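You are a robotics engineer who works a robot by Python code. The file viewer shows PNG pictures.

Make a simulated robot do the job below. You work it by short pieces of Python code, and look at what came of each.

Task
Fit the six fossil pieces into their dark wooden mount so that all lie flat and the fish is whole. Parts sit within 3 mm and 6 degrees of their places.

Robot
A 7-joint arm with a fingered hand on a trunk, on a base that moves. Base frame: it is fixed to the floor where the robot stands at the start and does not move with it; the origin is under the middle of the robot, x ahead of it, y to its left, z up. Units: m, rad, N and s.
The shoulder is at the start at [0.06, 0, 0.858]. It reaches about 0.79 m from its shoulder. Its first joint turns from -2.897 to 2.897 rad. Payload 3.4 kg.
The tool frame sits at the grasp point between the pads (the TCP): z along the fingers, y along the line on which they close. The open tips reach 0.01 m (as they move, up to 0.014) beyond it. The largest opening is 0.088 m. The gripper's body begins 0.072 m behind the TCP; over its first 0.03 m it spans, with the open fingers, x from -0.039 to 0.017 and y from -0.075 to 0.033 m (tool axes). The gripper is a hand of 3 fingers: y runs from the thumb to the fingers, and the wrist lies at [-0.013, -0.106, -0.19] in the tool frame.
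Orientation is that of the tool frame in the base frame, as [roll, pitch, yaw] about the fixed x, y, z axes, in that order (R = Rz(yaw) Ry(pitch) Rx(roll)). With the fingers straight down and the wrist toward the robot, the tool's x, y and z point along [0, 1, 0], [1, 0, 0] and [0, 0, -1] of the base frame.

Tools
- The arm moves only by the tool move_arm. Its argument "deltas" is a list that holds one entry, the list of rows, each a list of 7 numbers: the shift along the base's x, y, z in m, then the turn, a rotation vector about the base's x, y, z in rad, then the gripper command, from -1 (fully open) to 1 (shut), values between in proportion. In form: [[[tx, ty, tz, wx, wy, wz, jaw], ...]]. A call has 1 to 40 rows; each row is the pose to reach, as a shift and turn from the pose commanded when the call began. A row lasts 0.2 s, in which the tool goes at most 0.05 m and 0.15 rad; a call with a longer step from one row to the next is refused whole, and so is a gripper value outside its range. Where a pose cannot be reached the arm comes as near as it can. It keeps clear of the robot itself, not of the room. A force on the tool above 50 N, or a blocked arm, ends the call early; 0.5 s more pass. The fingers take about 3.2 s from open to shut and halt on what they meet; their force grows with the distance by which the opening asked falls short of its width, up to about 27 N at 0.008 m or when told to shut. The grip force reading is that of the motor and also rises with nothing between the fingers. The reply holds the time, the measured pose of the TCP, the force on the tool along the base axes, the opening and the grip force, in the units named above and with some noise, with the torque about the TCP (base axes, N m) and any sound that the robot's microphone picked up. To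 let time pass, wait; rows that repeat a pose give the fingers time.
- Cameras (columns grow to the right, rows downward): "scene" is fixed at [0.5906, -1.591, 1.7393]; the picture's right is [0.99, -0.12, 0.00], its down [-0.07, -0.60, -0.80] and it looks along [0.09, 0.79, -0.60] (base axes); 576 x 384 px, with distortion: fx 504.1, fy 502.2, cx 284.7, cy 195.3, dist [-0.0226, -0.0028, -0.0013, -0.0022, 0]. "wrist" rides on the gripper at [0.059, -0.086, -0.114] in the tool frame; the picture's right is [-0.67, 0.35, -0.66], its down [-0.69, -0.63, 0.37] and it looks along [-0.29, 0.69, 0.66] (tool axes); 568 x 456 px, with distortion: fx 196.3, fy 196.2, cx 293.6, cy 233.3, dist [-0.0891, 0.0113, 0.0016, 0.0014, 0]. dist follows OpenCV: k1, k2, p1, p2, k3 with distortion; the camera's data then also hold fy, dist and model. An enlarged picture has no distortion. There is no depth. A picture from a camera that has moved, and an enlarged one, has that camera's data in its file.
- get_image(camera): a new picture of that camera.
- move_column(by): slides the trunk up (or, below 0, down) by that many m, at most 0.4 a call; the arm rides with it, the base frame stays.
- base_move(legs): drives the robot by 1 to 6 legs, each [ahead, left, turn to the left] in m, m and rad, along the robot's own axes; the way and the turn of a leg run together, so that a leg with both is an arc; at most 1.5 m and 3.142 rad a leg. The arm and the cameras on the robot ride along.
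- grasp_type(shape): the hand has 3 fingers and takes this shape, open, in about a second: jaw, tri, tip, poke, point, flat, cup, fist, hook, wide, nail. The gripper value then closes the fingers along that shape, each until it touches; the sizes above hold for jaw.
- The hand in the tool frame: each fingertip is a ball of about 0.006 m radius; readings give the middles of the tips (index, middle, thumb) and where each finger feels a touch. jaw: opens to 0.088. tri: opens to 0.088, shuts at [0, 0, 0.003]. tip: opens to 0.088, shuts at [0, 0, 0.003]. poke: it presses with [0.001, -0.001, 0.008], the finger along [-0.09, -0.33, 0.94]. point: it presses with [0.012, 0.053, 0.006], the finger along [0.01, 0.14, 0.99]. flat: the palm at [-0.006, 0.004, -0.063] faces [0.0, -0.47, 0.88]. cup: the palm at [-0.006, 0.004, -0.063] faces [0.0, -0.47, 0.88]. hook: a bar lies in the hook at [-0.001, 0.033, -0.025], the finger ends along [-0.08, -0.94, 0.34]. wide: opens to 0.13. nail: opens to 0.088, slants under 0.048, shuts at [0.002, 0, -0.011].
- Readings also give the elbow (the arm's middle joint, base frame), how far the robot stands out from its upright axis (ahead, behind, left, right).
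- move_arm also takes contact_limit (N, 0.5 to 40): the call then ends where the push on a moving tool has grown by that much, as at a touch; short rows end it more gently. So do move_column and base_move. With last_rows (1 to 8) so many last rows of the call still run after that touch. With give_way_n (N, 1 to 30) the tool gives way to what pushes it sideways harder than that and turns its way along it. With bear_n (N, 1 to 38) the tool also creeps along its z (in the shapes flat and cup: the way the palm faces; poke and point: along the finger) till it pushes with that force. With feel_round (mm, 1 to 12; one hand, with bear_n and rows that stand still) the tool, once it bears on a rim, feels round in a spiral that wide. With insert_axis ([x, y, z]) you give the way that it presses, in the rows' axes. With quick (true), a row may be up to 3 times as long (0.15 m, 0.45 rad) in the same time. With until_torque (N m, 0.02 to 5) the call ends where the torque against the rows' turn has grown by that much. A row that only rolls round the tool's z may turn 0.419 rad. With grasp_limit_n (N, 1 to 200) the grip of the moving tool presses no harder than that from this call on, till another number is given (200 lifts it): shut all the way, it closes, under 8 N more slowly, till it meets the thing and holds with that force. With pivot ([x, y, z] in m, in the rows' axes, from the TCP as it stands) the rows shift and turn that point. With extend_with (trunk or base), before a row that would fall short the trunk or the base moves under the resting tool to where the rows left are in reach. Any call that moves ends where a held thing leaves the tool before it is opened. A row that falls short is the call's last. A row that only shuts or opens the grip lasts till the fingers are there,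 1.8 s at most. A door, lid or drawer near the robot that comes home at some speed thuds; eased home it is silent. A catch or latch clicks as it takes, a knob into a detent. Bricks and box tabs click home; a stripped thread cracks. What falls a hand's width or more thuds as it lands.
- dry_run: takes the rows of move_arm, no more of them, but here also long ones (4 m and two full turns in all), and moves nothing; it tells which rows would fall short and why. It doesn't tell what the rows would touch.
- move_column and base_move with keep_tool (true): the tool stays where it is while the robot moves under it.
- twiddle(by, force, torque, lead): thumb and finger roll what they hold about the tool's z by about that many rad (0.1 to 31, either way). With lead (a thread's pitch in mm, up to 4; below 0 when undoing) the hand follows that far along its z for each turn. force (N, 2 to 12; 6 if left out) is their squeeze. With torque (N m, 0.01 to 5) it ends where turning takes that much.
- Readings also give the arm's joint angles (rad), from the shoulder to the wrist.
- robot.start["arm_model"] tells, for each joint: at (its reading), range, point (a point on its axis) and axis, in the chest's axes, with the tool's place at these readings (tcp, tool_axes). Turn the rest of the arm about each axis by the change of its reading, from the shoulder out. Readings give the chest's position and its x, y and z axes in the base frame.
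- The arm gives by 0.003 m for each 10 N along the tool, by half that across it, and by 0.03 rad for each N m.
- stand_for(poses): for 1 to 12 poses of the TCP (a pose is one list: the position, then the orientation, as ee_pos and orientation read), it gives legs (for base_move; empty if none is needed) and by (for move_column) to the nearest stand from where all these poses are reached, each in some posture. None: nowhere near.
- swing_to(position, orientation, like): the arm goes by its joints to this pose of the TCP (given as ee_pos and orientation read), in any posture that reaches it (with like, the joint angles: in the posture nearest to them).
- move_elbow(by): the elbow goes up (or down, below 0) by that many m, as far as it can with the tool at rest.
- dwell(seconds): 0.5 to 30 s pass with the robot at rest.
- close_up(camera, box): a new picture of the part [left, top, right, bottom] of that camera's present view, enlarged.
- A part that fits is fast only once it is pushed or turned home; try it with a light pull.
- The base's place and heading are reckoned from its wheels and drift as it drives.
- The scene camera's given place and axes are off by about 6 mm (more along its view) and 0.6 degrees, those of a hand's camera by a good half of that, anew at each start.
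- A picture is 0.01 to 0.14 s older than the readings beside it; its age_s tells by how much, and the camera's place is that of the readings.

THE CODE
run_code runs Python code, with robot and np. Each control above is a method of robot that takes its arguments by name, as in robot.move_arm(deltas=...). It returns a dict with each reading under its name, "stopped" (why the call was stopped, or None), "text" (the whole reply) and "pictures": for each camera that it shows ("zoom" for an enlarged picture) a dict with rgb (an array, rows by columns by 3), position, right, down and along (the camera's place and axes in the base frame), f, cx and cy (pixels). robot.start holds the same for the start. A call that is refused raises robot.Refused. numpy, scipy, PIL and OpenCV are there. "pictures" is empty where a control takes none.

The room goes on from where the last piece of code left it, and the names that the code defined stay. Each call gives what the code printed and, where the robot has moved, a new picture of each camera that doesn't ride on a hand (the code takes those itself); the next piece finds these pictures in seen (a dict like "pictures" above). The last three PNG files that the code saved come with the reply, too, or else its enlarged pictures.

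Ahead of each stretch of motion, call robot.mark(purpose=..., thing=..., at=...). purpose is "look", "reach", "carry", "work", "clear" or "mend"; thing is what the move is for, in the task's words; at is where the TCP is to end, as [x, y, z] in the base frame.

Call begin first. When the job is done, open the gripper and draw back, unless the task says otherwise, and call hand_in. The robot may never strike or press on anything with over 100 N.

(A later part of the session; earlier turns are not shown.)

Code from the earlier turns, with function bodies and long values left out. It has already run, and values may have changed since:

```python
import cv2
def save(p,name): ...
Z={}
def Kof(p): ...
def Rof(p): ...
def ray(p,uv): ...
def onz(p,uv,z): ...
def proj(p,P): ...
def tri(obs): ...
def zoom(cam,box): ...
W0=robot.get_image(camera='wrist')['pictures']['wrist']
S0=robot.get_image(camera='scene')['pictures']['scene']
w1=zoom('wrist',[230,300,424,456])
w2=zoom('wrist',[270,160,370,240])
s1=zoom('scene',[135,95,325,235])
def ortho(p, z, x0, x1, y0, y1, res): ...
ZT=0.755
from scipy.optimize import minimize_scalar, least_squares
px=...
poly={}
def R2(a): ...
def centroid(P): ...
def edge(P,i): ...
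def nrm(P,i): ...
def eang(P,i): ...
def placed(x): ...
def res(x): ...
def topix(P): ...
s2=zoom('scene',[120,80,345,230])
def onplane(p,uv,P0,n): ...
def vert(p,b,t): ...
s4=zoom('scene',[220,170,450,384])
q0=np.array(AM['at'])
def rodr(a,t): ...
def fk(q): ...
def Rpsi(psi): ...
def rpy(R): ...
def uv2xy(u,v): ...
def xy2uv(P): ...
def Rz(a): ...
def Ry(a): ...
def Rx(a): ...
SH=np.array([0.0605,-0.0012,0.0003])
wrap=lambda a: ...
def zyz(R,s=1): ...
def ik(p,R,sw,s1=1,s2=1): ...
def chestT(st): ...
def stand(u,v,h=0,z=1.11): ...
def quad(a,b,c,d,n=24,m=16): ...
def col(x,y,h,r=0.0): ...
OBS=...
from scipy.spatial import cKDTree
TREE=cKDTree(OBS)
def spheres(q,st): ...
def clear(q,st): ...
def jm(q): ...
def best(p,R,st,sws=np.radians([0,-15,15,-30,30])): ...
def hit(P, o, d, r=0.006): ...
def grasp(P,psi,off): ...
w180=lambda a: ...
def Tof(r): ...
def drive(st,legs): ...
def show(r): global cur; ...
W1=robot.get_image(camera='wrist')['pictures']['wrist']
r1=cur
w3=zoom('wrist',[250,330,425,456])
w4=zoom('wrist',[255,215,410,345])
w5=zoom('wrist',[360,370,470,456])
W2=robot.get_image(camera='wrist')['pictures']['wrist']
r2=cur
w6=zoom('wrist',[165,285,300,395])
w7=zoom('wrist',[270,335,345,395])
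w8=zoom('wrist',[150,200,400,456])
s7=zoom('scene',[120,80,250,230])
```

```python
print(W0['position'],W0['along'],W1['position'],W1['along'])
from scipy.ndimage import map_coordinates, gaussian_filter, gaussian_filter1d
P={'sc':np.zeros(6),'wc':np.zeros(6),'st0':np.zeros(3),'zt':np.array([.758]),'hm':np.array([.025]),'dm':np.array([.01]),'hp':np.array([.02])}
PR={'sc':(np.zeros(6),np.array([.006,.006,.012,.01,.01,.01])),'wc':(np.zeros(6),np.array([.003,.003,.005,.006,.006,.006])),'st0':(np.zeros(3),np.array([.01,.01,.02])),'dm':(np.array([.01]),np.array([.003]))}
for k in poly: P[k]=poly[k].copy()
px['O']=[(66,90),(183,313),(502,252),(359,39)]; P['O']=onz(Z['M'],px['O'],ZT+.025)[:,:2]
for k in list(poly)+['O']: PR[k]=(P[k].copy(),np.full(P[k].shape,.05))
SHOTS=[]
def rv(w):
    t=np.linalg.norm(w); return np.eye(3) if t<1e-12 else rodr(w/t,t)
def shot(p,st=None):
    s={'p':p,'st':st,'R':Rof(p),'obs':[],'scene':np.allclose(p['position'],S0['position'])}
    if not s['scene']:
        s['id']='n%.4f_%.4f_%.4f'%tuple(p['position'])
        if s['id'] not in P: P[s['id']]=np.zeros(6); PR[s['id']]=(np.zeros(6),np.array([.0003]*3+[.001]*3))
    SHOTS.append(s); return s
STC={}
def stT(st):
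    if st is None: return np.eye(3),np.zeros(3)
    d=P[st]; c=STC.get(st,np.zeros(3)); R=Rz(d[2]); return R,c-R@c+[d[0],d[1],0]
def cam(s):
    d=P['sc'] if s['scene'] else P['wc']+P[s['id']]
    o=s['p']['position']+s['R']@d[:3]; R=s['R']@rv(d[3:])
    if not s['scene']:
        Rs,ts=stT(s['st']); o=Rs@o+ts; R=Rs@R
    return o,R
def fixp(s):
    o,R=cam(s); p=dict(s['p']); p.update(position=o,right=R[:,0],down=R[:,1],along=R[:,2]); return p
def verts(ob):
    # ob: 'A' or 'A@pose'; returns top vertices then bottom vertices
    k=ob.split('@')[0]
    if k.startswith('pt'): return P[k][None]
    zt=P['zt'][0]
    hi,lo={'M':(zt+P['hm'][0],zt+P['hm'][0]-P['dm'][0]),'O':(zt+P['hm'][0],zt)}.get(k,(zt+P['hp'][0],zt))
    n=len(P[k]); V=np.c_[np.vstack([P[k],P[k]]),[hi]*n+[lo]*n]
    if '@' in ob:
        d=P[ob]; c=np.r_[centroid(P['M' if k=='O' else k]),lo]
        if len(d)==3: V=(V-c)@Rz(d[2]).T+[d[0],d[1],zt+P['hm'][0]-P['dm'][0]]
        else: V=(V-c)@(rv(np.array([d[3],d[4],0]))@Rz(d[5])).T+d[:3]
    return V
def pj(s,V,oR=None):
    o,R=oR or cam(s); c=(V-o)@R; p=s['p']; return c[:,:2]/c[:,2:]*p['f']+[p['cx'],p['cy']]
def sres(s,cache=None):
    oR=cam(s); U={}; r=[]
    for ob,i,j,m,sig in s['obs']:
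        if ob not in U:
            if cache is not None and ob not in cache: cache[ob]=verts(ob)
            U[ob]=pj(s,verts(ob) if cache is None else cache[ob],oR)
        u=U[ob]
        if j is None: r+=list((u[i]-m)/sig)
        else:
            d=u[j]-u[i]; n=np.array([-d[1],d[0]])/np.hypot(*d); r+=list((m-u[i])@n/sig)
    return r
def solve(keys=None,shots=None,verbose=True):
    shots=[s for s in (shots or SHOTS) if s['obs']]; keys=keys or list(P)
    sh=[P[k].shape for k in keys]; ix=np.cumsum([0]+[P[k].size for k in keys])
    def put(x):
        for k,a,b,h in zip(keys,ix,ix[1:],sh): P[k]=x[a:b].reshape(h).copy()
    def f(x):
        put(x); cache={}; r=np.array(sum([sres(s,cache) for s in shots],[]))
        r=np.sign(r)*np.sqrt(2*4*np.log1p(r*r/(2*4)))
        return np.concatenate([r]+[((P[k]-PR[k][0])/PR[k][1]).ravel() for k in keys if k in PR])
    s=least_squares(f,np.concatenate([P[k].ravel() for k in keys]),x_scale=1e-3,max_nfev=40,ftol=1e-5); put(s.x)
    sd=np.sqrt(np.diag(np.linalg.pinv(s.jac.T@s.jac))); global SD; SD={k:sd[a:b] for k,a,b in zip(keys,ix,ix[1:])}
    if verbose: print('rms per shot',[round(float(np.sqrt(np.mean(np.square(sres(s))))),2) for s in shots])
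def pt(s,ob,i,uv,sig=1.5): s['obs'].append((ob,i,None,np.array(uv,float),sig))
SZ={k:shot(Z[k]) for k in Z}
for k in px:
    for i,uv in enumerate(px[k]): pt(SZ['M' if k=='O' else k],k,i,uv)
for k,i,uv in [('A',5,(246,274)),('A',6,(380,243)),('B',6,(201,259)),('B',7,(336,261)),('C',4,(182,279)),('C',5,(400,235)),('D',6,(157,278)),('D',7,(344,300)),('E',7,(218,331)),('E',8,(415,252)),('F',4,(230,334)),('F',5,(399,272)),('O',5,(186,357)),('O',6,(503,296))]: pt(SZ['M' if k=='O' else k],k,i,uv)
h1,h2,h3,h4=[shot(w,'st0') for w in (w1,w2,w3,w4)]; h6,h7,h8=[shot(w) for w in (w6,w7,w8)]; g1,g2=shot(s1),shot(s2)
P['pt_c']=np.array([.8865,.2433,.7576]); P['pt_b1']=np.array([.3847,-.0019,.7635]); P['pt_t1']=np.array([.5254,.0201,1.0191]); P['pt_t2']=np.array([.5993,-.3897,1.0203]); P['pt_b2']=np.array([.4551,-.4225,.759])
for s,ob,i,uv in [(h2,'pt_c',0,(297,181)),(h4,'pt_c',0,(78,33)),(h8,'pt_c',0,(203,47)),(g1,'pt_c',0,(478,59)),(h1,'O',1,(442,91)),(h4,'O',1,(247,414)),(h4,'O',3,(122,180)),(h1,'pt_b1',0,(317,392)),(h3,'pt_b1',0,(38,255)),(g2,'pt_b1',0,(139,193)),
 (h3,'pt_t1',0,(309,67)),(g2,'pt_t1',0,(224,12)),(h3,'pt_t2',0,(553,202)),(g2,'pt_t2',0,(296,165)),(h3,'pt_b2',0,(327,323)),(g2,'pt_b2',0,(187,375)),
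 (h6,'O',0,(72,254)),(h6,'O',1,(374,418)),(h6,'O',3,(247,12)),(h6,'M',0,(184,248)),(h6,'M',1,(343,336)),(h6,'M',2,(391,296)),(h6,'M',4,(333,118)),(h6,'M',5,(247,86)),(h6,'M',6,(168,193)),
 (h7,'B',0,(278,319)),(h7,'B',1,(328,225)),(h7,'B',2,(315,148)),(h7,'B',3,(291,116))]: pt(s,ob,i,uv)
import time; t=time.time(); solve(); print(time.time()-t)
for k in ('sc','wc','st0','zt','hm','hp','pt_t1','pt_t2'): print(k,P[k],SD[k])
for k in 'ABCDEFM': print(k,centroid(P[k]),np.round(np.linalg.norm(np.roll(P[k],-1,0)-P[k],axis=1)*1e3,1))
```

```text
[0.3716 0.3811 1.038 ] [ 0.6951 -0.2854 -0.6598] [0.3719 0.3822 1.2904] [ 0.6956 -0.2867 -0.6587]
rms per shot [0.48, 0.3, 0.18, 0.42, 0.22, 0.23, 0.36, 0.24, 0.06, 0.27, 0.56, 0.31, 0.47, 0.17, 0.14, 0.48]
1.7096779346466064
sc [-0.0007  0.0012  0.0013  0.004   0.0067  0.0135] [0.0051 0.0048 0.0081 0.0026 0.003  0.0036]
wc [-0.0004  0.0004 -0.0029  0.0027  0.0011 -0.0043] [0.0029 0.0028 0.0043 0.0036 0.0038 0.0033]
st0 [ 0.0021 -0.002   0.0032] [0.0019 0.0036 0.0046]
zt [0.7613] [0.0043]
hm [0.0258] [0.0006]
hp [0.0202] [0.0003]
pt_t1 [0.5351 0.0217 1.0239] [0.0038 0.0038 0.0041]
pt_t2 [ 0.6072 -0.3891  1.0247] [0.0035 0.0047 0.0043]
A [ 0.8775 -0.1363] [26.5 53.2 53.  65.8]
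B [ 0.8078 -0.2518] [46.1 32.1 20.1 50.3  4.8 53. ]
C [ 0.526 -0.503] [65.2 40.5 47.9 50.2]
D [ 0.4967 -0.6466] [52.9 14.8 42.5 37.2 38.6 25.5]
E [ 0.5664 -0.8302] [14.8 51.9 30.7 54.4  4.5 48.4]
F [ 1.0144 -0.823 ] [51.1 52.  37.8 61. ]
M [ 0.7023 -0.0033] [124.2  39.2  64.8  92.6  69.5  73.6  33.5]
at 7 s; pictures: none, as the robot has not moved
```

```python
for n,p,r in [('W0',W0,robot.start),('W1',W1,r1),('w3',w3,r1),('w4',w4,r1),('W2',W2,r2),('w6',w6,r2),('w8',w8,r2)]:
    t,R=Tof(r); print(n,p['position'],R.T@(p['position']-t),R.T@p['along'],p['age_s'])
def stof(r):
    c=r['chest position']; a=r['chest axes'][0]; return (c[0],c[1],np.arctan2(a[1],a[0]),c[2])
def fkw(r):
    p,R,_,_=fk(np.array(r['joint angles'])); Rc=np.array(r['chest axes']).T; return Rc@p+r['chest position'],Rc@R
for r in (robot.start,r1,r2): print(fkw(r)[0]-r['ee_pos'])
def swivel(q):
    p,R,pts,_=fk(q); W=pts[5]-SH; W/=np.linalg.norm(W); e=pts[3]-SH; e-=W*(e@W); up=np.array([0,0,1.])-W*W[2]
    return np.arctan2(np.cross(up,e)@W,up@e)
print('swivel',np.degrees(swivel(q0)), ik(*fk(q0)[:2],swivel(q0),-1,1))
st=stof(cur); c,Rc=chestT(st)
for nm,p,psi in [('Ahover',[.877,-.136,.83],19),('Apick',[.877,-.136,.78],19),('Aplace',[.72,.05,.795],-84),('Bpick',[.808,-.252,.78],78),('Bplace',[.673,.047,.795],-85),('Dpick',[.497,-.647,.78],73),('Dplace',[.695,-.06,.795],-163),('Dpick2',[.497,-.647,.78],-12),('Dplace2',[.695,-.06,.795],112),('Eplace',[.724,0,.795],6)]:
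    for sw in (-40,-20,0,20,40):
        q=ik(Rc.T@(np.array(p)-c),Rc.T@Rpsi(psi),np.radians(sw),-1,1)
        print(nm,sw,None if q is None else (np.round(q,2),round(clear(q,st),3),round(jm(q),2)))
```

```text
W0 [0.3716 0.3811 1.038 ] [ 0.0599 -0.0852 -0.1141] [-0.2876  0.6947  0.6592] 0.037
W1 [0.3719 0.3822 1.2904] [ 0.0595 -0.0852 -0.1122] [-0.2862  0.6945  0.6601] 0.045
w3 [0.3719 0.3822 1.2904] [ 0.0595 -0.0852 -0.1122] [-0.2862  0.6945  0.6601] 0.045
w4 [0.3719 0.3822 1.2904] [ 0.0595 -0.0852 -0.1122] [-0.2862  0.6945  0.6601] 0.045
W2 [0.5577 0.1919 1.2919] [ 0.0595 -0.085  -0.1141] [-0.2829  0.6946  0.6615] 0.022
w6 [0.5577 0.1919 1.2919] [ 0.0595 -0.085  -0.1141] [-0.2829  0.6946  0.6615] 0.022
w8 [0.5577 0.1919 1.2919] [ 0.0595 -0.085  -0.1141] [-0.2829  0.6946  0.6615] 0.022
[-0.0001  0.0001  0.    ]
[-0.0012  0.0003 -0.0006]
[ 0.0013 -0.002   0.0009]
swivel -58.32362064281637 [ 1.4517 -0.816   1.5687  1.3116  0.6332  1.1329  0.335 ]
Ahover -40 (array([ 2.68, -1.17,  2.39,  1.43,  1.76,  0.57, -1.36]), np.float64(0.003), np.float64(0.18))
Ahover -20 (array([ 2.91, -1.03,  2.74,  1.43,  1.5 ,  0.36, -1.39]), np.float64(0.003), np.float64(-0.17))
Ahover 0 (array([-3.09, -0.98, -3.14,  1.43,  0.95,  0.16, -1.11]), np.float64(0.003), np.float64(-0.58))
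Ahover 20 (array([-2.8 , -1.03, -2.74,  1.43, -0.86,  0.14,  0.43]), np.float64(0.003), np.float64(-0.17))
Ahover 40 (array([-2.57, -1.17, -2.39,  1.43, -1.48,  0.34,  0.77]), np.float64(0.003), np.float64(0.18))
Apick -40 (array([ 2.72, -1.29,  2.45,  1.35,  1.88,  0.53, -1.47]), np.float64(0.003), np.float64(0.12))
Apick -20 (array([ 2.94, -1.17,  2.78,  1.35,  1.69,  0.33, -1.57]), np.float64(0.003), np.float64(-0.21))
Apick 0 (array([-3.09, -1.13, -3.14,  1.35,  1.37,  0.13, -1.54]), np.float64(0.003), np.float64(-0.58))
Apick 20 (array([-2.84, -1.17, -2.78,  1.35, -1.2 ,  0.09,  0.75]), np.float64(0.003), np.float64(-0.21))
Apick 40 (array([-2.62, -1.29, -2.45,  1.35, -1.64,  0.29,  0.91]), np.float64(0.003), np.float64(0.12))
Aplace -40 (array([ 2.27, -1.51,  2.46,  0.69,  0.21,  1.46,  2.21]), np.float64(0.034), np.float64(-0.05))
Aplace -20 (array([ 2.39, -1.45,  2.8 ,  0.69, -0.14,  1.46,  2.32]), np.float64(0.047), np.float64(-0.23))
Aplace 0 (array([ 2.51, -1.43, -3.14,  0.69, -0.48,  1.49,  2.42]), np.float64(0.053), np.float64(-0.58))
Aplace 20 (array([ 2.64, -1.45, -2.8 ,  0.69, -0.82,  1.55,  2.51]), np.float64(0.046), np.float64(-0.23))
Aplace 40 (array([ 2.75, -1.51, -2.46,  0.69, -1.15,  1.64,  2.57]), np.float64(0.033), np.float64(-0.05))
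Bpick -40 (array([-3.13, -1.36,  2.46,  1.16,  1.49,  1.29, -2.3 ]), np.float64(0.049), np.float64(-0.26))
Bpick -20 (array([-2.94, -1.26,  2.79,  1.16,  1.17,  1.12, -2.26]), np.float64(0.049), np.float64(-0.22))
Bpick 0 (array([-2.73, -1.22, -3.14,  1.16,  0.81,  0.97, -2.15]), np.float64(0.049), np.float64(-0.58))
Bpick 20 (array([-2.51, -1.26, -2.79,  1.16,  0.4 ,  0.87, -1.97]), np.float64(0.049), np.float64(-0.22))
Bpick 40 (array([-2.33, -1.36, -2.46,  1.16, -0.05,  0.84, -1.74]), np.float64(0.045), np.float64(0.11))
Bplace -40 (array([ 2.09, -1.37,  2.45,  1.04,  0.24,  1.33,  2.24]), np.float64(0.048), np.float64(0.09))
Bplace -20 (array([ 2.26, -1.28,  2.79,  1.04, -0.11,  1.32,  2.4 ]), np.float64(0.056), np.float64(-0.22))
Bplace 0 (array([ 2.45, -1.25, -3.14,  1.04, -0.46,  1.36,  2.56]), np.float64(0.062), np.float64(-0.58))
Bplace 20 (array([ 2.65, -1.28, -2.79,  1.04, -0.79,  1.45,  2.69]), np.float64(0.066), np.float64(-0.22))
Bplace 40 (array([ 2.81, -1.37, -2.45,  1.04, -1.1 ,  1.58,  2.78]), np.float64(0.067), np.float64(0.05))
Dpick -40 (array([-1.96, -1.51,  2.47,  0.76,  1.  ,  1.67, -2.84]), np.float64(0.09), np.float64(-0.04))
Dpick -20 (array([-1.84, -1.44,  2.8 ,  0.76,  0.68,  1.58, -2.76]), np.float64(0.09), np.float64(-0.24))
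Dpick 0 (array([-1.7 , -1.42, -3.14,  0.76,  0.35,  1.53, -2.66]), np.float64(0.09), np.float64(-0.58))
Dpick 20 (array([-1.57, -1.44, -2.8 ,  0.76,  0.01,  1.51, -2.54]), np.float64(0.09), np.float64(-0.24))
Dpick 40 (array([-1.44, -1.51, -2.47,  0.76, -0.32,  1.52, -2.43]), np.float64(0.09), np.float64(-0.04))
Dplace -40 (array([ 2.55, -1.41,  2.46,  0.94,  0.71,  1.66,  2.99]), np.float64(0.06), np.float64(0.01))
Dplace -20 (array([ 2.7 , -1.33,  2.79,  0.94,  0.4 ,  1.58,  3.11]), np.float64(0.065), np.float64(-0.23))
Dplace 0 (array([ 2.88, -1.3 , -3.14,  0.94,  0.08,  1.54, -3.03]), np.float64(0.065), np.float64(-0.58))
Dplace 20 (array([ 3.05, -1.33, -2.79,  0.94, -0.24,  1.56, -2.89]), np.float64(0.065), np.float64(-0.23))
Dplace 40 (array([-3.08, -1.41, -2.46,  0.94, -0.55,  1.61, -2.75]), np.float64(0.058), np.float64(-0.22))
Dpick2 -40 (array([-2.18, -1.17,  2.42,  1.7 ,  1.82,  1.09, -2.34]), np.float64(0.094), np.float64(0.14))
Dpick2 -20 (array([-1.91, -1.03,  2.75,  1.7 ,  1.59,  0.85, -2.38]), np.float64(0.094), np.float64(-0.19))
Dpick2 0 (array([-1.58, -0.97, -3.14,  1.7 ,  1.3 ,  0.62, -2.33]), np.float64(0.094), np.float64(-0.58))
Dpick2 20 (array([-1.25, -1.03, -2.75,  1.7 ,  0.84,  0.4 , -2.09]), np.float64(0.094), np.float64(-0.19))
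Dpick2 40 (array([-0.99, -1.17, -2.42,  1.7 , -0.03,  0.3 , -1.45]), np.float64(0.094), np.float64(0.14))
Dplace2 -40 (array([ 2.57, -1.19,  2.42,  1.55,  1.47,  1.33, -2.59]), np.float64(0.085), np.float64(0.15))
Dplace2 -20 (array([ 2.82, -1.05,  2.75,  1.55,  1.18,  1.11, -2.53]), np.float64(0.096), np.float64(-0.19))
Dplace2 0 (array([ 3.12, -1.  , -3.14,  1.55,  0.83,  0.92, -2.39]), np.float64(0.096), np.float64(-0.58))
Dplace2 20 (array([-2.86, -1.05, -2.75,  1.55,  0.41,  0.79, -2.15]), np.float64(0.096), np.float64(-0.19))
Dplace2 40 (array([-2.62, -1.19, -2.42,  1.55, -0.09,  0.76, -1.83]), np.float64(0.084), np.float64(0.15))
Eplace -40 (array([ 2.02, -1.09,  2.39,  1.88,  2.31,  0.2 , -1.36]), np.float64(0.014), np.float64(0.18))
Eplace -20 (array([ 2.32, -0.92,  2.72,  1.88, -2.6 ,  0.15, -2.98]), np.float64(0.028), np.float64(-0.16))
Eplace 0 (array([ 2.7 , -0.86, -3.14,  1.88, -2.1 ,  0.35,  2.55]), np.float64(0.036), np.float64(-0.58))
Eplace 20 (array([ 3.08, -0.92, -2.72,  1.88, -2.08,  0.58,  2.26]), np.float64(0.04), np.float64(-0.22))
Eplace 40 (array([-2.91, -1.09, -2.39,  1.88, -2.15,  0.8 ,  2.05]), np.float64(0.041), np.float64(-0.05))
at 7 s; pictures: none, as the robot has not moved
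```

```python
for k in PR:
    if k[0]=='n': PR[k]=(np.zeros(6),np.array([.001]*3+[.0025]*3))
_shot=shot
def shot(p,st=None):
    s=_shot(p,st)
    if not s['scene']: PR[s['id']]=(np.zeros(6),np.array([.001]*3+[.0025]*3))
    return s
solve()
def rebuild():
    global OBS,TREE,ZT
    ZT=float(P['zt'][0]); S2=fixp(g2); S4=fixp({'p':s4,'R':Rof(s4),'scene':True})
    b1,b2,t1,t2=P['pt_b1'],P['pt_b2'],P['pt_t1'],P['pt_t2']; b3=onz(S2,(343,347),ZT)[0]; b4=b3+b1-b2
    c1=onz(S2,(532,313),ZT)[0]; l1,l2,c2,c3=onz(S4,[(140,112),(153,141),(327,134),(372,198)],ZT)
    OBS=np.vstack([quad(b1,b2,t2,t1,44,30),quad(b4,b3,t2*.8+b2*.2,t1*.8+b1*.2,30,20),col(*c1[:2],.10,.008),col(*l1[:2],.135,.04),col(*l2[:2],.095,.04),col(*c2[:2],.06,.01),col(*c3[:2],.07,.01),
      quad(np.array([.72,-.42,ZT+.05]),np.array([.83,-1.05,ZT+.05]),np.array([.72,-1.05,ZT+.05]),np.array([.66,-.6,ZT+.05]),40,8)]); TREE=cKDTree(OBS)
rebuild()
def clear(q,st):
    Pp,r=spheres(q,st); d=TREE.query(Pp)[0]-r; w=0.655-xy2uv(Pp)[:,0]-r
    return min(d.min(),w.min())
def ikw(p,R,sw=0,s2=1,st=None):
    c,Rc=chestT(st or stof(cur)); return ik(Rc.T@(np.array(p)-c),Rc.T@R,np.radians(sw),1,s2)
def simswing(qa,qb,st=None):
    st=st or stof(cur); c,Rc=chestT(st)
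    qs=[qa+(qb-qa)*t for t in np.linspace(0,1,31)]; ps=np.array([Rc@fk(q)[0]+c for q in qs])
    d=ps[-1]-ps[0]; t=np.clip((ps-ps[0])@d/(d@d),0,1); dev=np.linalg.norm(ps-ps[0]-np.outer(t,d),axis=1).max()
    return 'dev %.3f minz %.3f maxz %.3f len %.2f clear %.3f'%(dev,ps[:,2].min(),ps[:,2].max(),np.linalg.norm(np.diff(ps,axis=0),axis=1).sum(),min(clear(q,st) for q in qs))
qa=np.array(cur['joint angles']); cA=centroid(P['A']); print(cA,xy2uv(cA),P['zt'])
for p in ([.85,-.135,.87],[.83,-.12,.95],[.80,-.10,1.05],[.76,-.08,1.12],[.72,-.03,1.15]):
    for sw in (-25,-10,0):
        q=ikw(p,Rpsi(19),sw); print(p,sw,np.round(q,2),simswing(qa,q))
```

```text
rms per shot [0.48, 0.3, 0.18, 0.42, 0.21, 0.23, 0.33, 0.2, 0.09, 0.24, 0.51, 0.31, 0.46, 0.23, 0.09, 0.42]
[ 0.8774 -0.1368] [ 0.5504 -0.3622] [0.762]
[0.85, -0.135, 0.87] -25 [-0.4   0.89 -0.57  1.62  1.58  0.43 -1.42] dev 0.273 minz 0.870 maxz 1.405 len 0.94 clear 0.031
[0.85, -0.135, 0.87] -10 [-0.15  0.81 -0.24  1.62  1.33  0.25 -1.36] dev 0.273 minz 0.870 maxz 1.396 len 0.91 clear 0.027
[0.85, -0.135, 0.87] 0 [ 0.04  0.8   0.    1.62  0.96  0.15 -1.12] dev 0.271 minz 0.870 maxz 1.381 len 0.89 clear 0.027
[0.83, -0.12, 0.95] -25 [-0.58  0.68 -0.73  1.73  1.28  0.48 -1.11] dev 0.256 minz 0.950 maxz 1.394 len 0.81 clear 0.066
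[0.83, -0.12, 0.95] -10 [-0.26  0.58 -0.32  1.73  0.89  0.32 -0.89] dev 0.248 minz 0.950 maxz 1.378 len 0.78 clear 0.065
[0.83, -0.12, 0.95] 0 [ 0.    0.55  0.    1.73  0.42  0.24 -0.54] dev 0.242 minz 0.950 maxz 1.357 len 0.74 clear 0.065
[0.8, -0.1, 1.05] -25 [-0.91  0.48 -1.04  1.76  0.91  0.61 -0.73] dev 0.257 minz 1.050 maxz 1.398 len 0.71 clear 0.104
[0.8, -0.1, 1.05] -10 [-0.53  0.33 -0.54  1.76  0.49  0.49 -0.46] dev 0.241 minz 1.050 maxz 1.380 len 0.67 clear 0.104
[0.8, -0.1, 1.05] 0 [-0.06  0.29  0.    1.76  0.14  0.45 -0.2 ] dev 0.214 minz 1.050 maxz 1.347 len 0.60 clear 0.105
[0.76, -0.08, 1.12] -25 [-1.36  0.38 -1.45  1.78  0.69  0.74 -0.5 ] dev 0.262 minz 1.117 maxz 1.410 len 0.67 clear 0.137
[0.76, -0.08, 1.12] -10 [-1.11  0.18 -1.06  1.78  0.31  0.65 -0.24] dev 0.259 minz 1.120 maxz 1.405 len 0.65 clear 0.142
[0.76, -0.08, 1.12] 0 [-0.14  0.09  0.    1.78  0.02  0.62 -0.03] dev 0.193 minz 1.120 maxz 1.343 len 0.51 clear 0.143
[0.72, -0.03, 1.15] -25 [-1.74  0.36 -1.67  1.78  0.5   0.78 -0.22] dev 0.264 minz 1.139 maxz 1.417 len 0.65 clear 0.161
[0.72, -0.03, 1.15] -10 [-1.77  0.15 -1.55  1.78  0.12  0.72  0.04] dev 0.278 minz 1.150 maxz 1.427 len 0.66 clear 0.168
[0.72, -0.03, 1.15] 0 [-0.31  0.01  0.    1.78 -0.14  0.72  0.23] dev 0.184 minz 1.150 maxz 1.343 len 0.45 clear 0.173
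at 7 s; pictures: none, as the robot has not moved
```

```python
tgt=[.76,-.07,1.12]; q=ikw(tgt,Rpsi(16),2); print(np.round(q,2),simswing(qa,q))
robot.mark(purpose='reach',thing='fossil piece with the upper tail tip',at=[0.877,-0.137,0.78])
try:
    show(robot.swing_to(position=tgt,orientation=list(map(float,rpy(Rpsi(16)))),like=list(map(float,q))))
except robot.Refused as e: print('refused',e)
print('swivel',np.degrees(swivel(np.array(cur['joint angles']))))
W3=robot.get_image(camera='wrist')['pictures']['wrist']; save(W3,'a.png'); r3=cur
```

```text
[ 0.09  0.11  0.29  1.77 -0.13  0.63  0.16] dev 0.172 minz 1.120 maxz 1.323 len 0.46 clear 0.141
time_s: 10.6
ee_pos: [0.7593, -0.0703, 1.1195]
orientation: [3.141, -0.004, 1.85]
ft_force: [0.2, 0.5, -0.7]
moment: [-0.01, 0.0, -0.01]
gripper_width: 0.0878
grasp_force: 0.2
shape: jaw
fingertips: [[0.0052, 0.0494, 0.0022], [-0.0089, 0.0501, 0.0036], [-0.0003, -0.0503, 0.0016]]
joint angles: [0.086, 0.106, 0.279, 1.77, -0.12, 0.627, 0.148]
elbow: [0.3727, -0.2188, 1.3678]
trunk travel left (down, up): [-0.586, 0.004]
robot x, y, heading: [0.2598, -0.2488, 0.175]
stands out: [0.591, 0.277, 0.265, 0.269]
chest position: [0.2558, -0.248, 1.1134]
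chest axes: [[0.9852, 0.1715, 0.0003], [-0.1715, 0.9852, -0.0006], [-0.0004, 0.0006, 1.0]]
swivel 1.9544566758290018
at 11 s; pictures: scene, a.png
```

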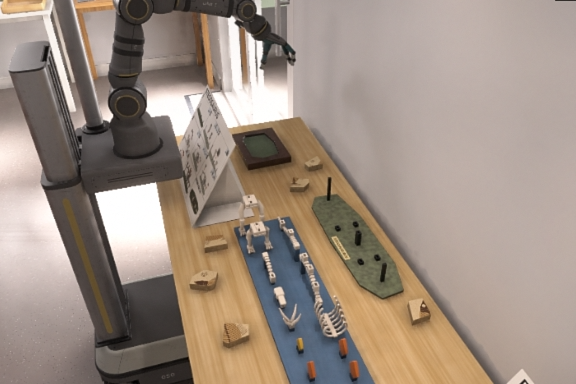

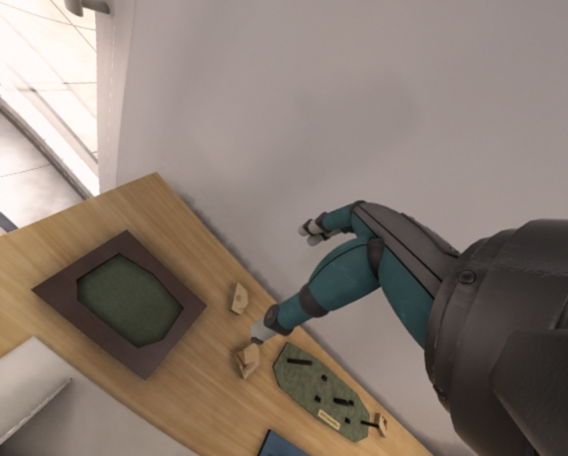

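```python
def visedges(s,ob,which='tbv'):
    V=verts(ob); n=len(V)//2; o,_=cam(s); k=ob[0]; E=[]
    up=(V[0]-V[n]); up/=np.linalg.norm(up)
    vis=[]
    for i in range(n):
        d=V[(i+1)%n]-V[i]; nn=np.cross(d,up); nn/=np.linalg.norm(nn); w=o-(V[i]+V[(i+1)%n])/2
        vis.append((-1 if k=='M' else 1)*(nn@w)/np.linalg.norm(w))
    for i in range(n):
        if 't' in which and not(-0.02<vis[i]<0.10): E.append((i,(i+1)%n))
        if 'b' in which and vis[i]>0.15: E.append((n+i,n+(i+1)%n))
        if 'v' in which and k!='M' and max(vis[i],vis[i-1])>0.15 and not(-0.02<min(vis[i],vis[i-1])<.1): E.append((i,n+i))
    return E
def handmask(rgb):
    im=cv2.GaussianBlur(rgb,(0,0),1.2).astype(float); r,g,b=im[...,0],im[...,1],im[...,2]
    m=((b>r*1.1)&(g>r*1.1))|((b>0.84*r)&(g>0.87*r)&(b>0.93*g))
    m=cv2.morphologyEx(m.astype(np.uint8),cv2.MORPH_OPEN,np.ones((4,4),np.uint8))
    return cv2.dilate(m,np.ones((11,11),np.uint8))
def prep(s):
    if 'gx' not in s:
        im=np.sqrt(s['p']['rgb'].astype(float)+4)*16
        s['gx']=np.stack([gaussian_filter(im[...,c],1.1,order=(0,1)) for c in range(3)],-1); s['gy']=np.stack([gaussian_filter(im[...,c],1.1,order=(1,0)) for c in range(3)],-1)
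        s['mask']=handmask(s['p']['rgb'])
def samp(im,X,b=0): return cv2.remap(im.astype(np.float32),X[...,0].astype(np.float32),X[...,1].astype(np.float32),cv2.INTER_LINEAR,borderMode=cv2.BORDER_CONSTANT,borderValue=b)
def occmask(s,occ):
    m=s['mask'].copy()
    for ob in occ:
        mm=np.zeros_like(m); cv2.fillConvexPoly(mm,cv2.convexHull(pj(s,verts(ob)).round().astype(np.int32)),1); m|=cv2.dilate(mm,np.ones((9,9),np.uint8))
    return m
def profile(s,a,b,rng,mask,step=.5):
    L=np.linalg.norm(b-a); d=(b-a)/L; n=np.array([-d[1],d[0]]); tr=max(3,.06*L)
    t=np.arange(tr,L-tr,1.5); o=np.arange(-rng,rng+.01,step)
    X=a+t[:,None,None]*d+o[None,:,None]*n
    G=samp(s['gx'],X)*n[0]+samp(s['gy'],X)*n[1]; ok=samp(mask,X,1)<.01
    return t,o,G,ok,d,n
def coarse(s,obs,rng=30,which='tv',occ=()):
    prep(s); mask=occmask(s,occ); gx,gy=np.meshgrid(np.arange(-rng,rng+1.),np.arange(-rng,rng+1.)); sc=np.zeros_like(gx)
    for ob in obs:
        U=pj(s,verts(ob))
        for i,j in visedges(s,ob,which):
            if np.linalg.norm(U[i]-U[j])<14: continue
            t,o,G,ok,d,n=profile(s,U[i],U[j],rng*1.45,mask,1.)
            m=np.linalg.norm(gaussian_filter1d(G*ok[...,None],5,axis=0),axis=2)**.7
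            sc+=np.interp(gx*n[0]+gy*n[1],o,gaussian_filter1d(m.sum(0),1))
    i=np.unravel_index(sc.argmax(),sc.shape); return np.array([gx[i],gy[i]])
def fitedges(s,ob,rng=5,shift=(0,0),which='tv',occ=(),skip=(),sig=.6):
    prep(s); mask=occmask(s,occ); U=pj(s,verts(ob))+shift; s['obs']=[x for x in s['obs'] if x[0]!=ob]; nV=len(U)//2
    for i,j in visedges(s,ob,which):
        if (i,j) in skip or np.linalg.norm(U[i]-U[j])<14: continue
        t,o,G,ok,d,n=profile(s,U[i],U[j],rng+2,mask)
        good=ok.all(1)
        if good.sum()<max(5,.25*len(t)) and good.sum()<25: continue
        t=t[good];G=G[good]; f=(t-t[0])/(t[-1]-t[0]); oo=np.arange(4,len(o)-4); ii=np.arange(len(t))
        Gn=G/np.sqrt(np.linalg.norm(G,axis=2,keepdims=True)+1.0)
        idx=np.rint(oo[:,None,None]*(1-f)+oo[None,:,None]*f).astype(int)
        Sg=Gn[ii,idx].mean(2); S=np.linalg.norm(Sg,axis=2); S[np.abs(oo[:,None]-oo[None,:])*.5>2+.05*(t[-1]-t[0])]=0
        a,b=np.unravel_index(S.argmax(),S.shape)
        if S[a,b]<.75: continue
        cdir=Sg[a,b]/S[a,b]; w=idx[a,b][:,None]+np.arange(-4,5); g=np.maximum((G@cdir)[ii[:,None],w],0)**3+1e-9
        pos=(g*o[w]).sum(1)/g.sum(1); wt=np.minimum(g.max(1),np.median(g.max(1)))**(1/3)
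        co=np.polyfit(t,pos,1,w=wt)
        for _ in range(3): e=pos-np.polyval(co,t); co=np.polyfit(t,pos,1,w=wt/np.sqrt(1+(e/.3)**2))
        te=np.array([t[0],t[-1]]); m=U[i]+te[:,None]*d+np.polyval(co,te)[:,None]*n
        s['obs'].append((ob,i,j,m,sig*(2 if i>=nV else 1)*(1.6 if S[a,b]<1.2 else 1)*(1.6 if len(t)<15 else 1)))
def overlay(s,obs=(),sc=1):
    im=s['p']['rgb'].copy()
    if sc!=1: im=cv2.resize(im,None,fx=sc,fy=sc,interpolation=cv2.INTER_CUBIC)
    T=lambda u:tuple(int(x) for x in np.rint(((u+.5)*sc-.5)*16))
    for ob in set(list(obs)+[x[0] for x in s['obs'] if not x[0].startswith('pt')]):
        U=pj(s,verts(ob)); n=len(U)//2
        for i,j in set(visedges(s,ob)+[(i,(i+1)%n) for i in range(n)]):
            L=np.linalg.norm(U[i]-U[j])
            for f in np.arange(0,L,7.)/L: cv2.circle(im,T(U[i]+(U[j]-U[i])*f),6,(0,0,255),-1,cv2.LINE_AA,4)
    for ob,i,j,m,sig in s['obs']:
        for u in m.reshape(-1,2): cv2.circle(im,T(u),40,(255,0,0),1,cv2.LINE_AA,4)
    return im
STAND=None
def look(camera,obs,pad=1.25,minw=None,extra=None):
    full=robot.get_image(camera=camera)['pictures'][camera]; s=shot(full,STAND); SHOTS.pop()
    V=np.vstack([verts(o) for o in obs]+([extra] if extra is not None else [])); U=proj(fixp(s),V)
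    H,W=full['rgb'].shape[:2]; U=np.clip(U,0,[W,H]); lo,hi=U.min(0),U.max(0); c=(lo+hi)/2
    w=max((hi-lo)[0]*pad,(hi-lo)[1]*pad*W/H,minw or (60 if camera=='scene' else 80)); w=min(w,W); h=w*H/W
    c=np.clip(c,[w/2,h/2],[W-w/2,H-h/2])
    return shot(zoom(camera,np.rint([c[0]-w/2,c[1]-h/2,c[0]+w/2,c[1]+h/2])),STAND)
def grid(ims,n=2):
    H=max(i.shape[0] for i in ims);W=max(i.shape[1] for i in ims); ims=[np.pad(i,((0,H-i.shape[0]),(0,W-i.shape[1]),(0,0))) for i in ims]
    ims+= [ims[0]*0]*(-len(ims)%n); return np.vstack([np.hstack(ims[i:i+n]) for i in range(0,len(ims),n)])
k1=look('wrist',['O'],1.1); k2=look('wrist',['A']); k3=look('wrist',['B']); k4=look('wrist',['M'],1.15)
for s,obs in ((k1,['O','M']),(k2,['A']),(k3,['B']),(k4,['M'])):
    sh=coarse(s,obs,20); print(sh)
    for ob in obs: fitedges(s,ob,5,sh,'tbv' if ob=='M' else 'tv')
for k in 'ABCDEF': fitedges(SZ[k],k,4,sig=.8)
fitedges(SZ['M'],'M',3,which='tb',sig=.7); fitedges(SZ['M'],'O',4,sig=.7)
for s,ob in ((h6,'M'),(h6,'O'),(h7,'B')): fitedges(s,ob,3)
pt(SZ['B'],'B',4,px['B'][4],3); pt(SZ['B'],'B',5,px['B'][5],3)
solve()
for k in ('sc','wc','st0','zt','hm','dm','hp'): print(k,P[k],SD[k])
save(grid([overlay(s) for s in (k1,k2,k3,k4)]),'a.png'); save(grid([overlay(SZ[k]) for k in 'ABCDEFM']),'b.png')
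hs=zoom('scene',[235,15,313,70]); save(hs,'c.png')
```

```text
[ 2. -1.]
[ 2. -3.]
[ 1. -4.]
[ 2. -2.]
rms per shot [0.65, 1.46, 1.59, 0.35, 1.79, 0.28, 0.95, 0.37, 0.06, 0.26, 0.63, 0.33, 0.61, 0.04, 0.13, 0.42, 1.04, 0.7, 1.81, 1.81]
sc [ 0.0029  0.0034 -0.0067  0.0051  0.0047  0.0149] [0.0048 0.004  0.0072 0.0014 0.0026 0.0024]
wc [-0.0016 -0.0011 -0.0045  0.0002  0.0035 -0.0067] [0.0028 0.0027 0.004  0.0029 0.0027 0.0029]
st0 [ 0.0024 -0.002   0.0025] [0.0025 0.004  0.0048]
zt [19.7462] [0.9758]
hm [-18.9579] [0.9757]
dm [0.0078] [0.0005]
hp [-18.9637] [0.9757]
at 11 s; pictures: a.png, b.png, c.png
```

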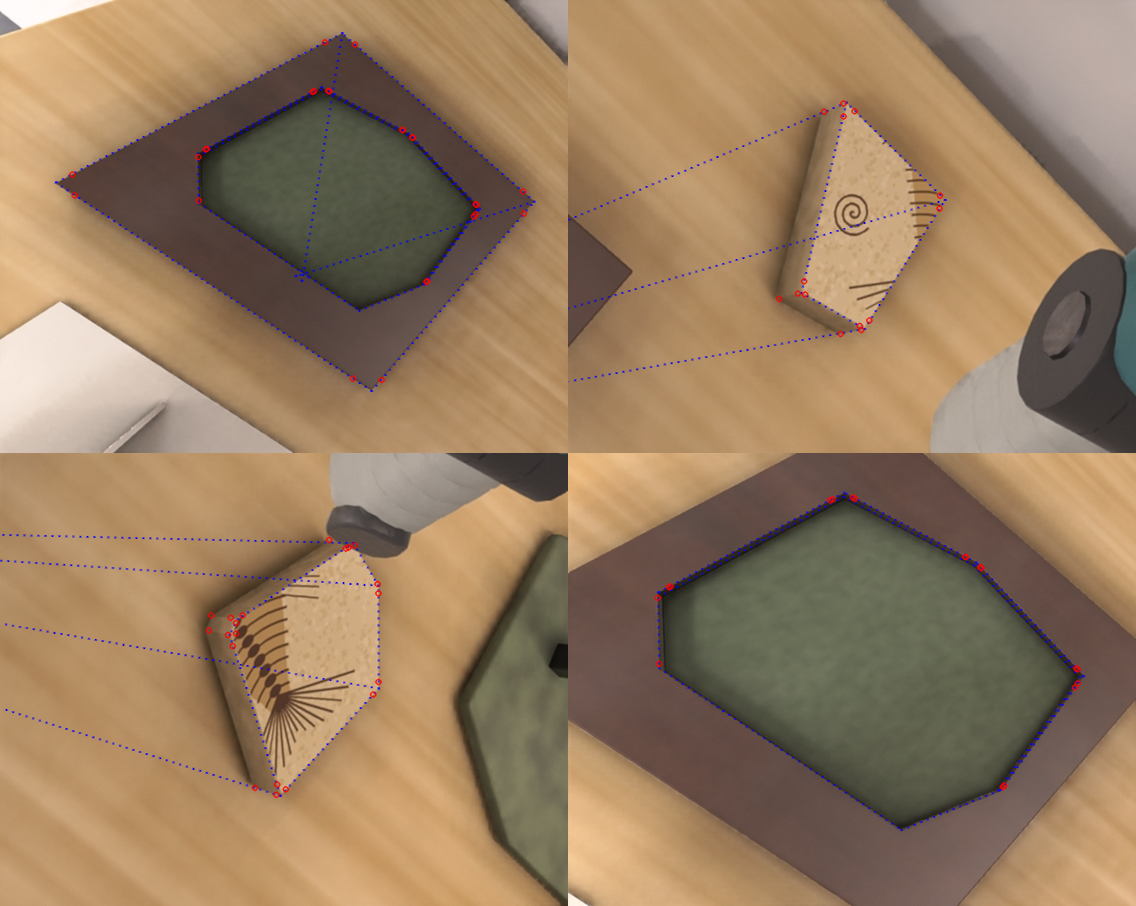

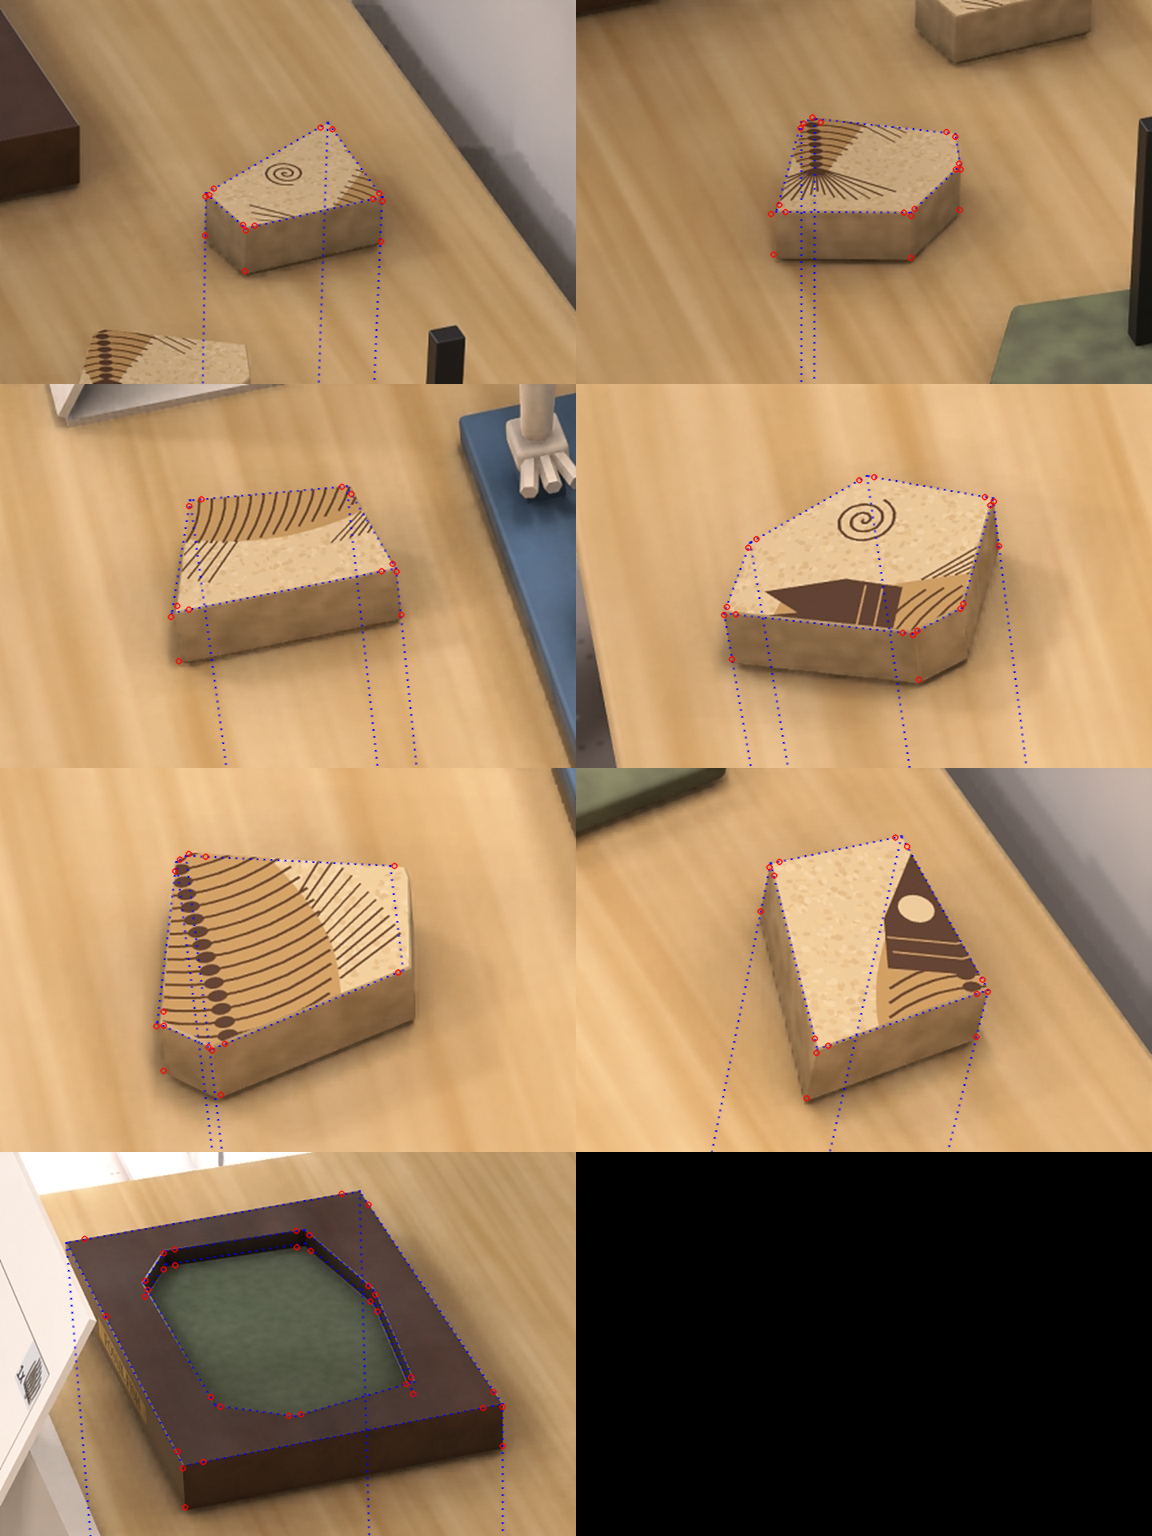

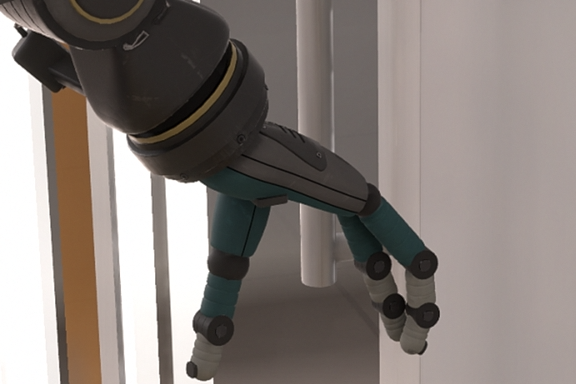

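```python
P['zt'][:]=.762;P['hm'][:]=.0255;P['hp'][:]=.02
PR['hp']=(np.array([.02]),np.array([.0002])); PR['hm']=(np.array([.0255]),np.array([.001])); PR['zt']=(np.array([.76]),np.array([.02]))
for k in px:
    s=SZ['M' if k=='O' else k]
    s['obs']=[o for o in s['obs'] if o[0]!=k or (o[2] is not None and (k in 'MO' or o[2]<len(px[k])))]
    for i,uv in enumerate(px[k]): pt(s,k,i,uv,2)
for k,i,uv in [('A',5,(246,274)),('A',6,(380,243)),('B',6,(201,259)),('B',7,(336,261)),('C',4,(182,279)),('C',5,(400,235)),('D',6,(157,278)),('D',7,(344,300)),('E',7,(218,331)),('E',8,(415,252)),('F',4,(230,334)),('F',5,(399,272)),('O',5,(186,357)),('O',6,(503,296))]: pt(SZ['M' if k=='O' else k],k,i,uv,2)
for s in (k1,k4):
    s['mask'][:]=0; fitedges(s,'M',2,which='t')
for s in (k2,k3,h7): s['obs']=[o for o in s['obs'] if o[2]<len(P[o[0]])]
solve()
for k in ('sc','wc','st0','zt','hm','dm','hp'): print(k,P[k],SD[k])
for k in 'ABCDEFMO': print(k,centroid(P[k]),np.round(np.linalg.norm(np.roll(P[k],-1,0)-P[k],axis=1)*1e3,1))
def rep(s):
    for o in s['obs']: print(o[0],o[1],o[2],np.round(np.array(sres({**s,'obs':[o]}))*o[4],1),end='; ')
    print()
for s in (k1,k4,SZ['M'],k2,k3): rep(s)
save(overlay(k4,sc=2),'a.png'); save(cv2.resize(k4['p']['rgb'],None,fx=2,fy=2,interpolation=cv2.INTER_CUBIC),'b.png'); save(overlay(SZ['M'],sc=2),'c.png')
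```

```text
rms per shot [0.47, 1.06, 0.55, 0.62, 0.55, 0.36, 0.58, 0.28, 0.06, 0.24, 0.59, 0.34, 0.37, 0.1, 0.08, 0.42, 0.35, 0.27, 0.67, 0.28]
sc [ 0.0014  0.0015 -0.0053  0.0039  0.006   0.0135] [0.0048 0.004  0.007  0.0013 0.0026 0.0024]
wc [-0.0014 -0.0005 -0.0034  0.0017  0.0025 -0.0063] [0.0028 0.0027 0.004  0.003  0.0027 0.0029]
st0 [ 0.0021 -0.0019  0.0022] [0.0025 0.004  0.0048]
zt [0.7618] [0.0037]
hm [0.0256] [0.0003]
dm [0.0092] [0.0004]
hp [0.0201] [0.0002]
A [ 0.8785 -0.1366] [26.9 53.9 53.4 66.4]
B [ 0.8085 -0.2529] [45.6 32.8 19.1 49.9  7.  51.3]
C [ 0.5259 -0.5049] [65.3 41.  47.3 49.8]
D [ 0.4965 -0.649 ] [52.8 15.2 41.6 37.2 38.7 26.2]
E [ 0.5669 -0.8336] [14.6 52.2 30.8 54.9  3.8 49.2]
F [ 1.0163 -0.826 ] [51.1 52.7 37.5 61.3]
M [ 0.7027 -0.0034] [123.9  39.8  64.6  90.6  71.4  73.8  33.9]
O [ 0.7033 -0.0036] [223.3 159.4 223.2 158.9]
O 0 1 [ 0.3 -0.2]; O 1 2 [ 0.5 -0. ]; O 2 3 [0.4 0. ]; O 3 0 [ 0.2 -0.2]; M 2 3 [-0.  -0.2]; M 3 4 [0.1 0.1]; M 4 5 [0.1 0.1]; M 5 6 [0.1 0.1]; 
M 2 3 [ 0.3 -0. ]; M 3 4 [0.3 0.1]; M 4 5 [0.  0.1]; M 5 6 [ 0. -0.]; 
M 0 1 [-0.7 -0.3]; M 1 2 [0.4 0.2]; M 2 3 [-0.2 -0. ]; M 3 4 [-0.8 -0.6]; M 10 11 [0.5 0.5]; M 4 5 [-0.7 -0.6]; M 11 12 [ 0.5 -0.3]; M 5 6 [ 0.2 -0. ]; M 12 13 [-0.7 -0.3]; M 6 0 [-0.2 -0.6]; M 13 7 [0.3 0.6]; O 0 1 [-0.7 -1.5]; O 1 2 [-0.1 -0. ]; O 1 5 [0.8 1. ]; O 2 3 [-0.9 -0.1]; O 2 6 [ 0.1 -0.1]; O 3 0 [0.3 0.3]; M 0 None [ 0.7 -0.3]; M 1 None [0.1 0. ]; M 2 None [ 1.4 -0.2]; M 3 None [-0.4 -0.7]; M 4 None [-0.8  1. ]; M 5 None [-0.2  0.3]; M 6 None [-0.4  0.3]; O 0 None [-0.1 -0.2]; O 1 None [0.  0.3]; O 2 None [ 0.2 -0.3]; O 3 None [ 0.1 -0.4]; O 5 None [-0.2  1.7]; O 6 None [-0.8  0.6]; 
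A 0 1 [0.2 0.3]; A 1 2 [ 0.1 -0.1]; A 2 3 [-0.2 -0.1]; A 3 0 [ 0.2 -0.1]; 
B 0 1 [-0.2 -0. ]; B 1 2 [-0.2  0. ]; B 2 3 [0.3 0.1]; B 3 4 [-0.1  0.3]; B 4 5 [ 0. -2.]; B 5 0 [0.3 0.2];
at 11 s; pictures: a.png, b.png, c.png
```

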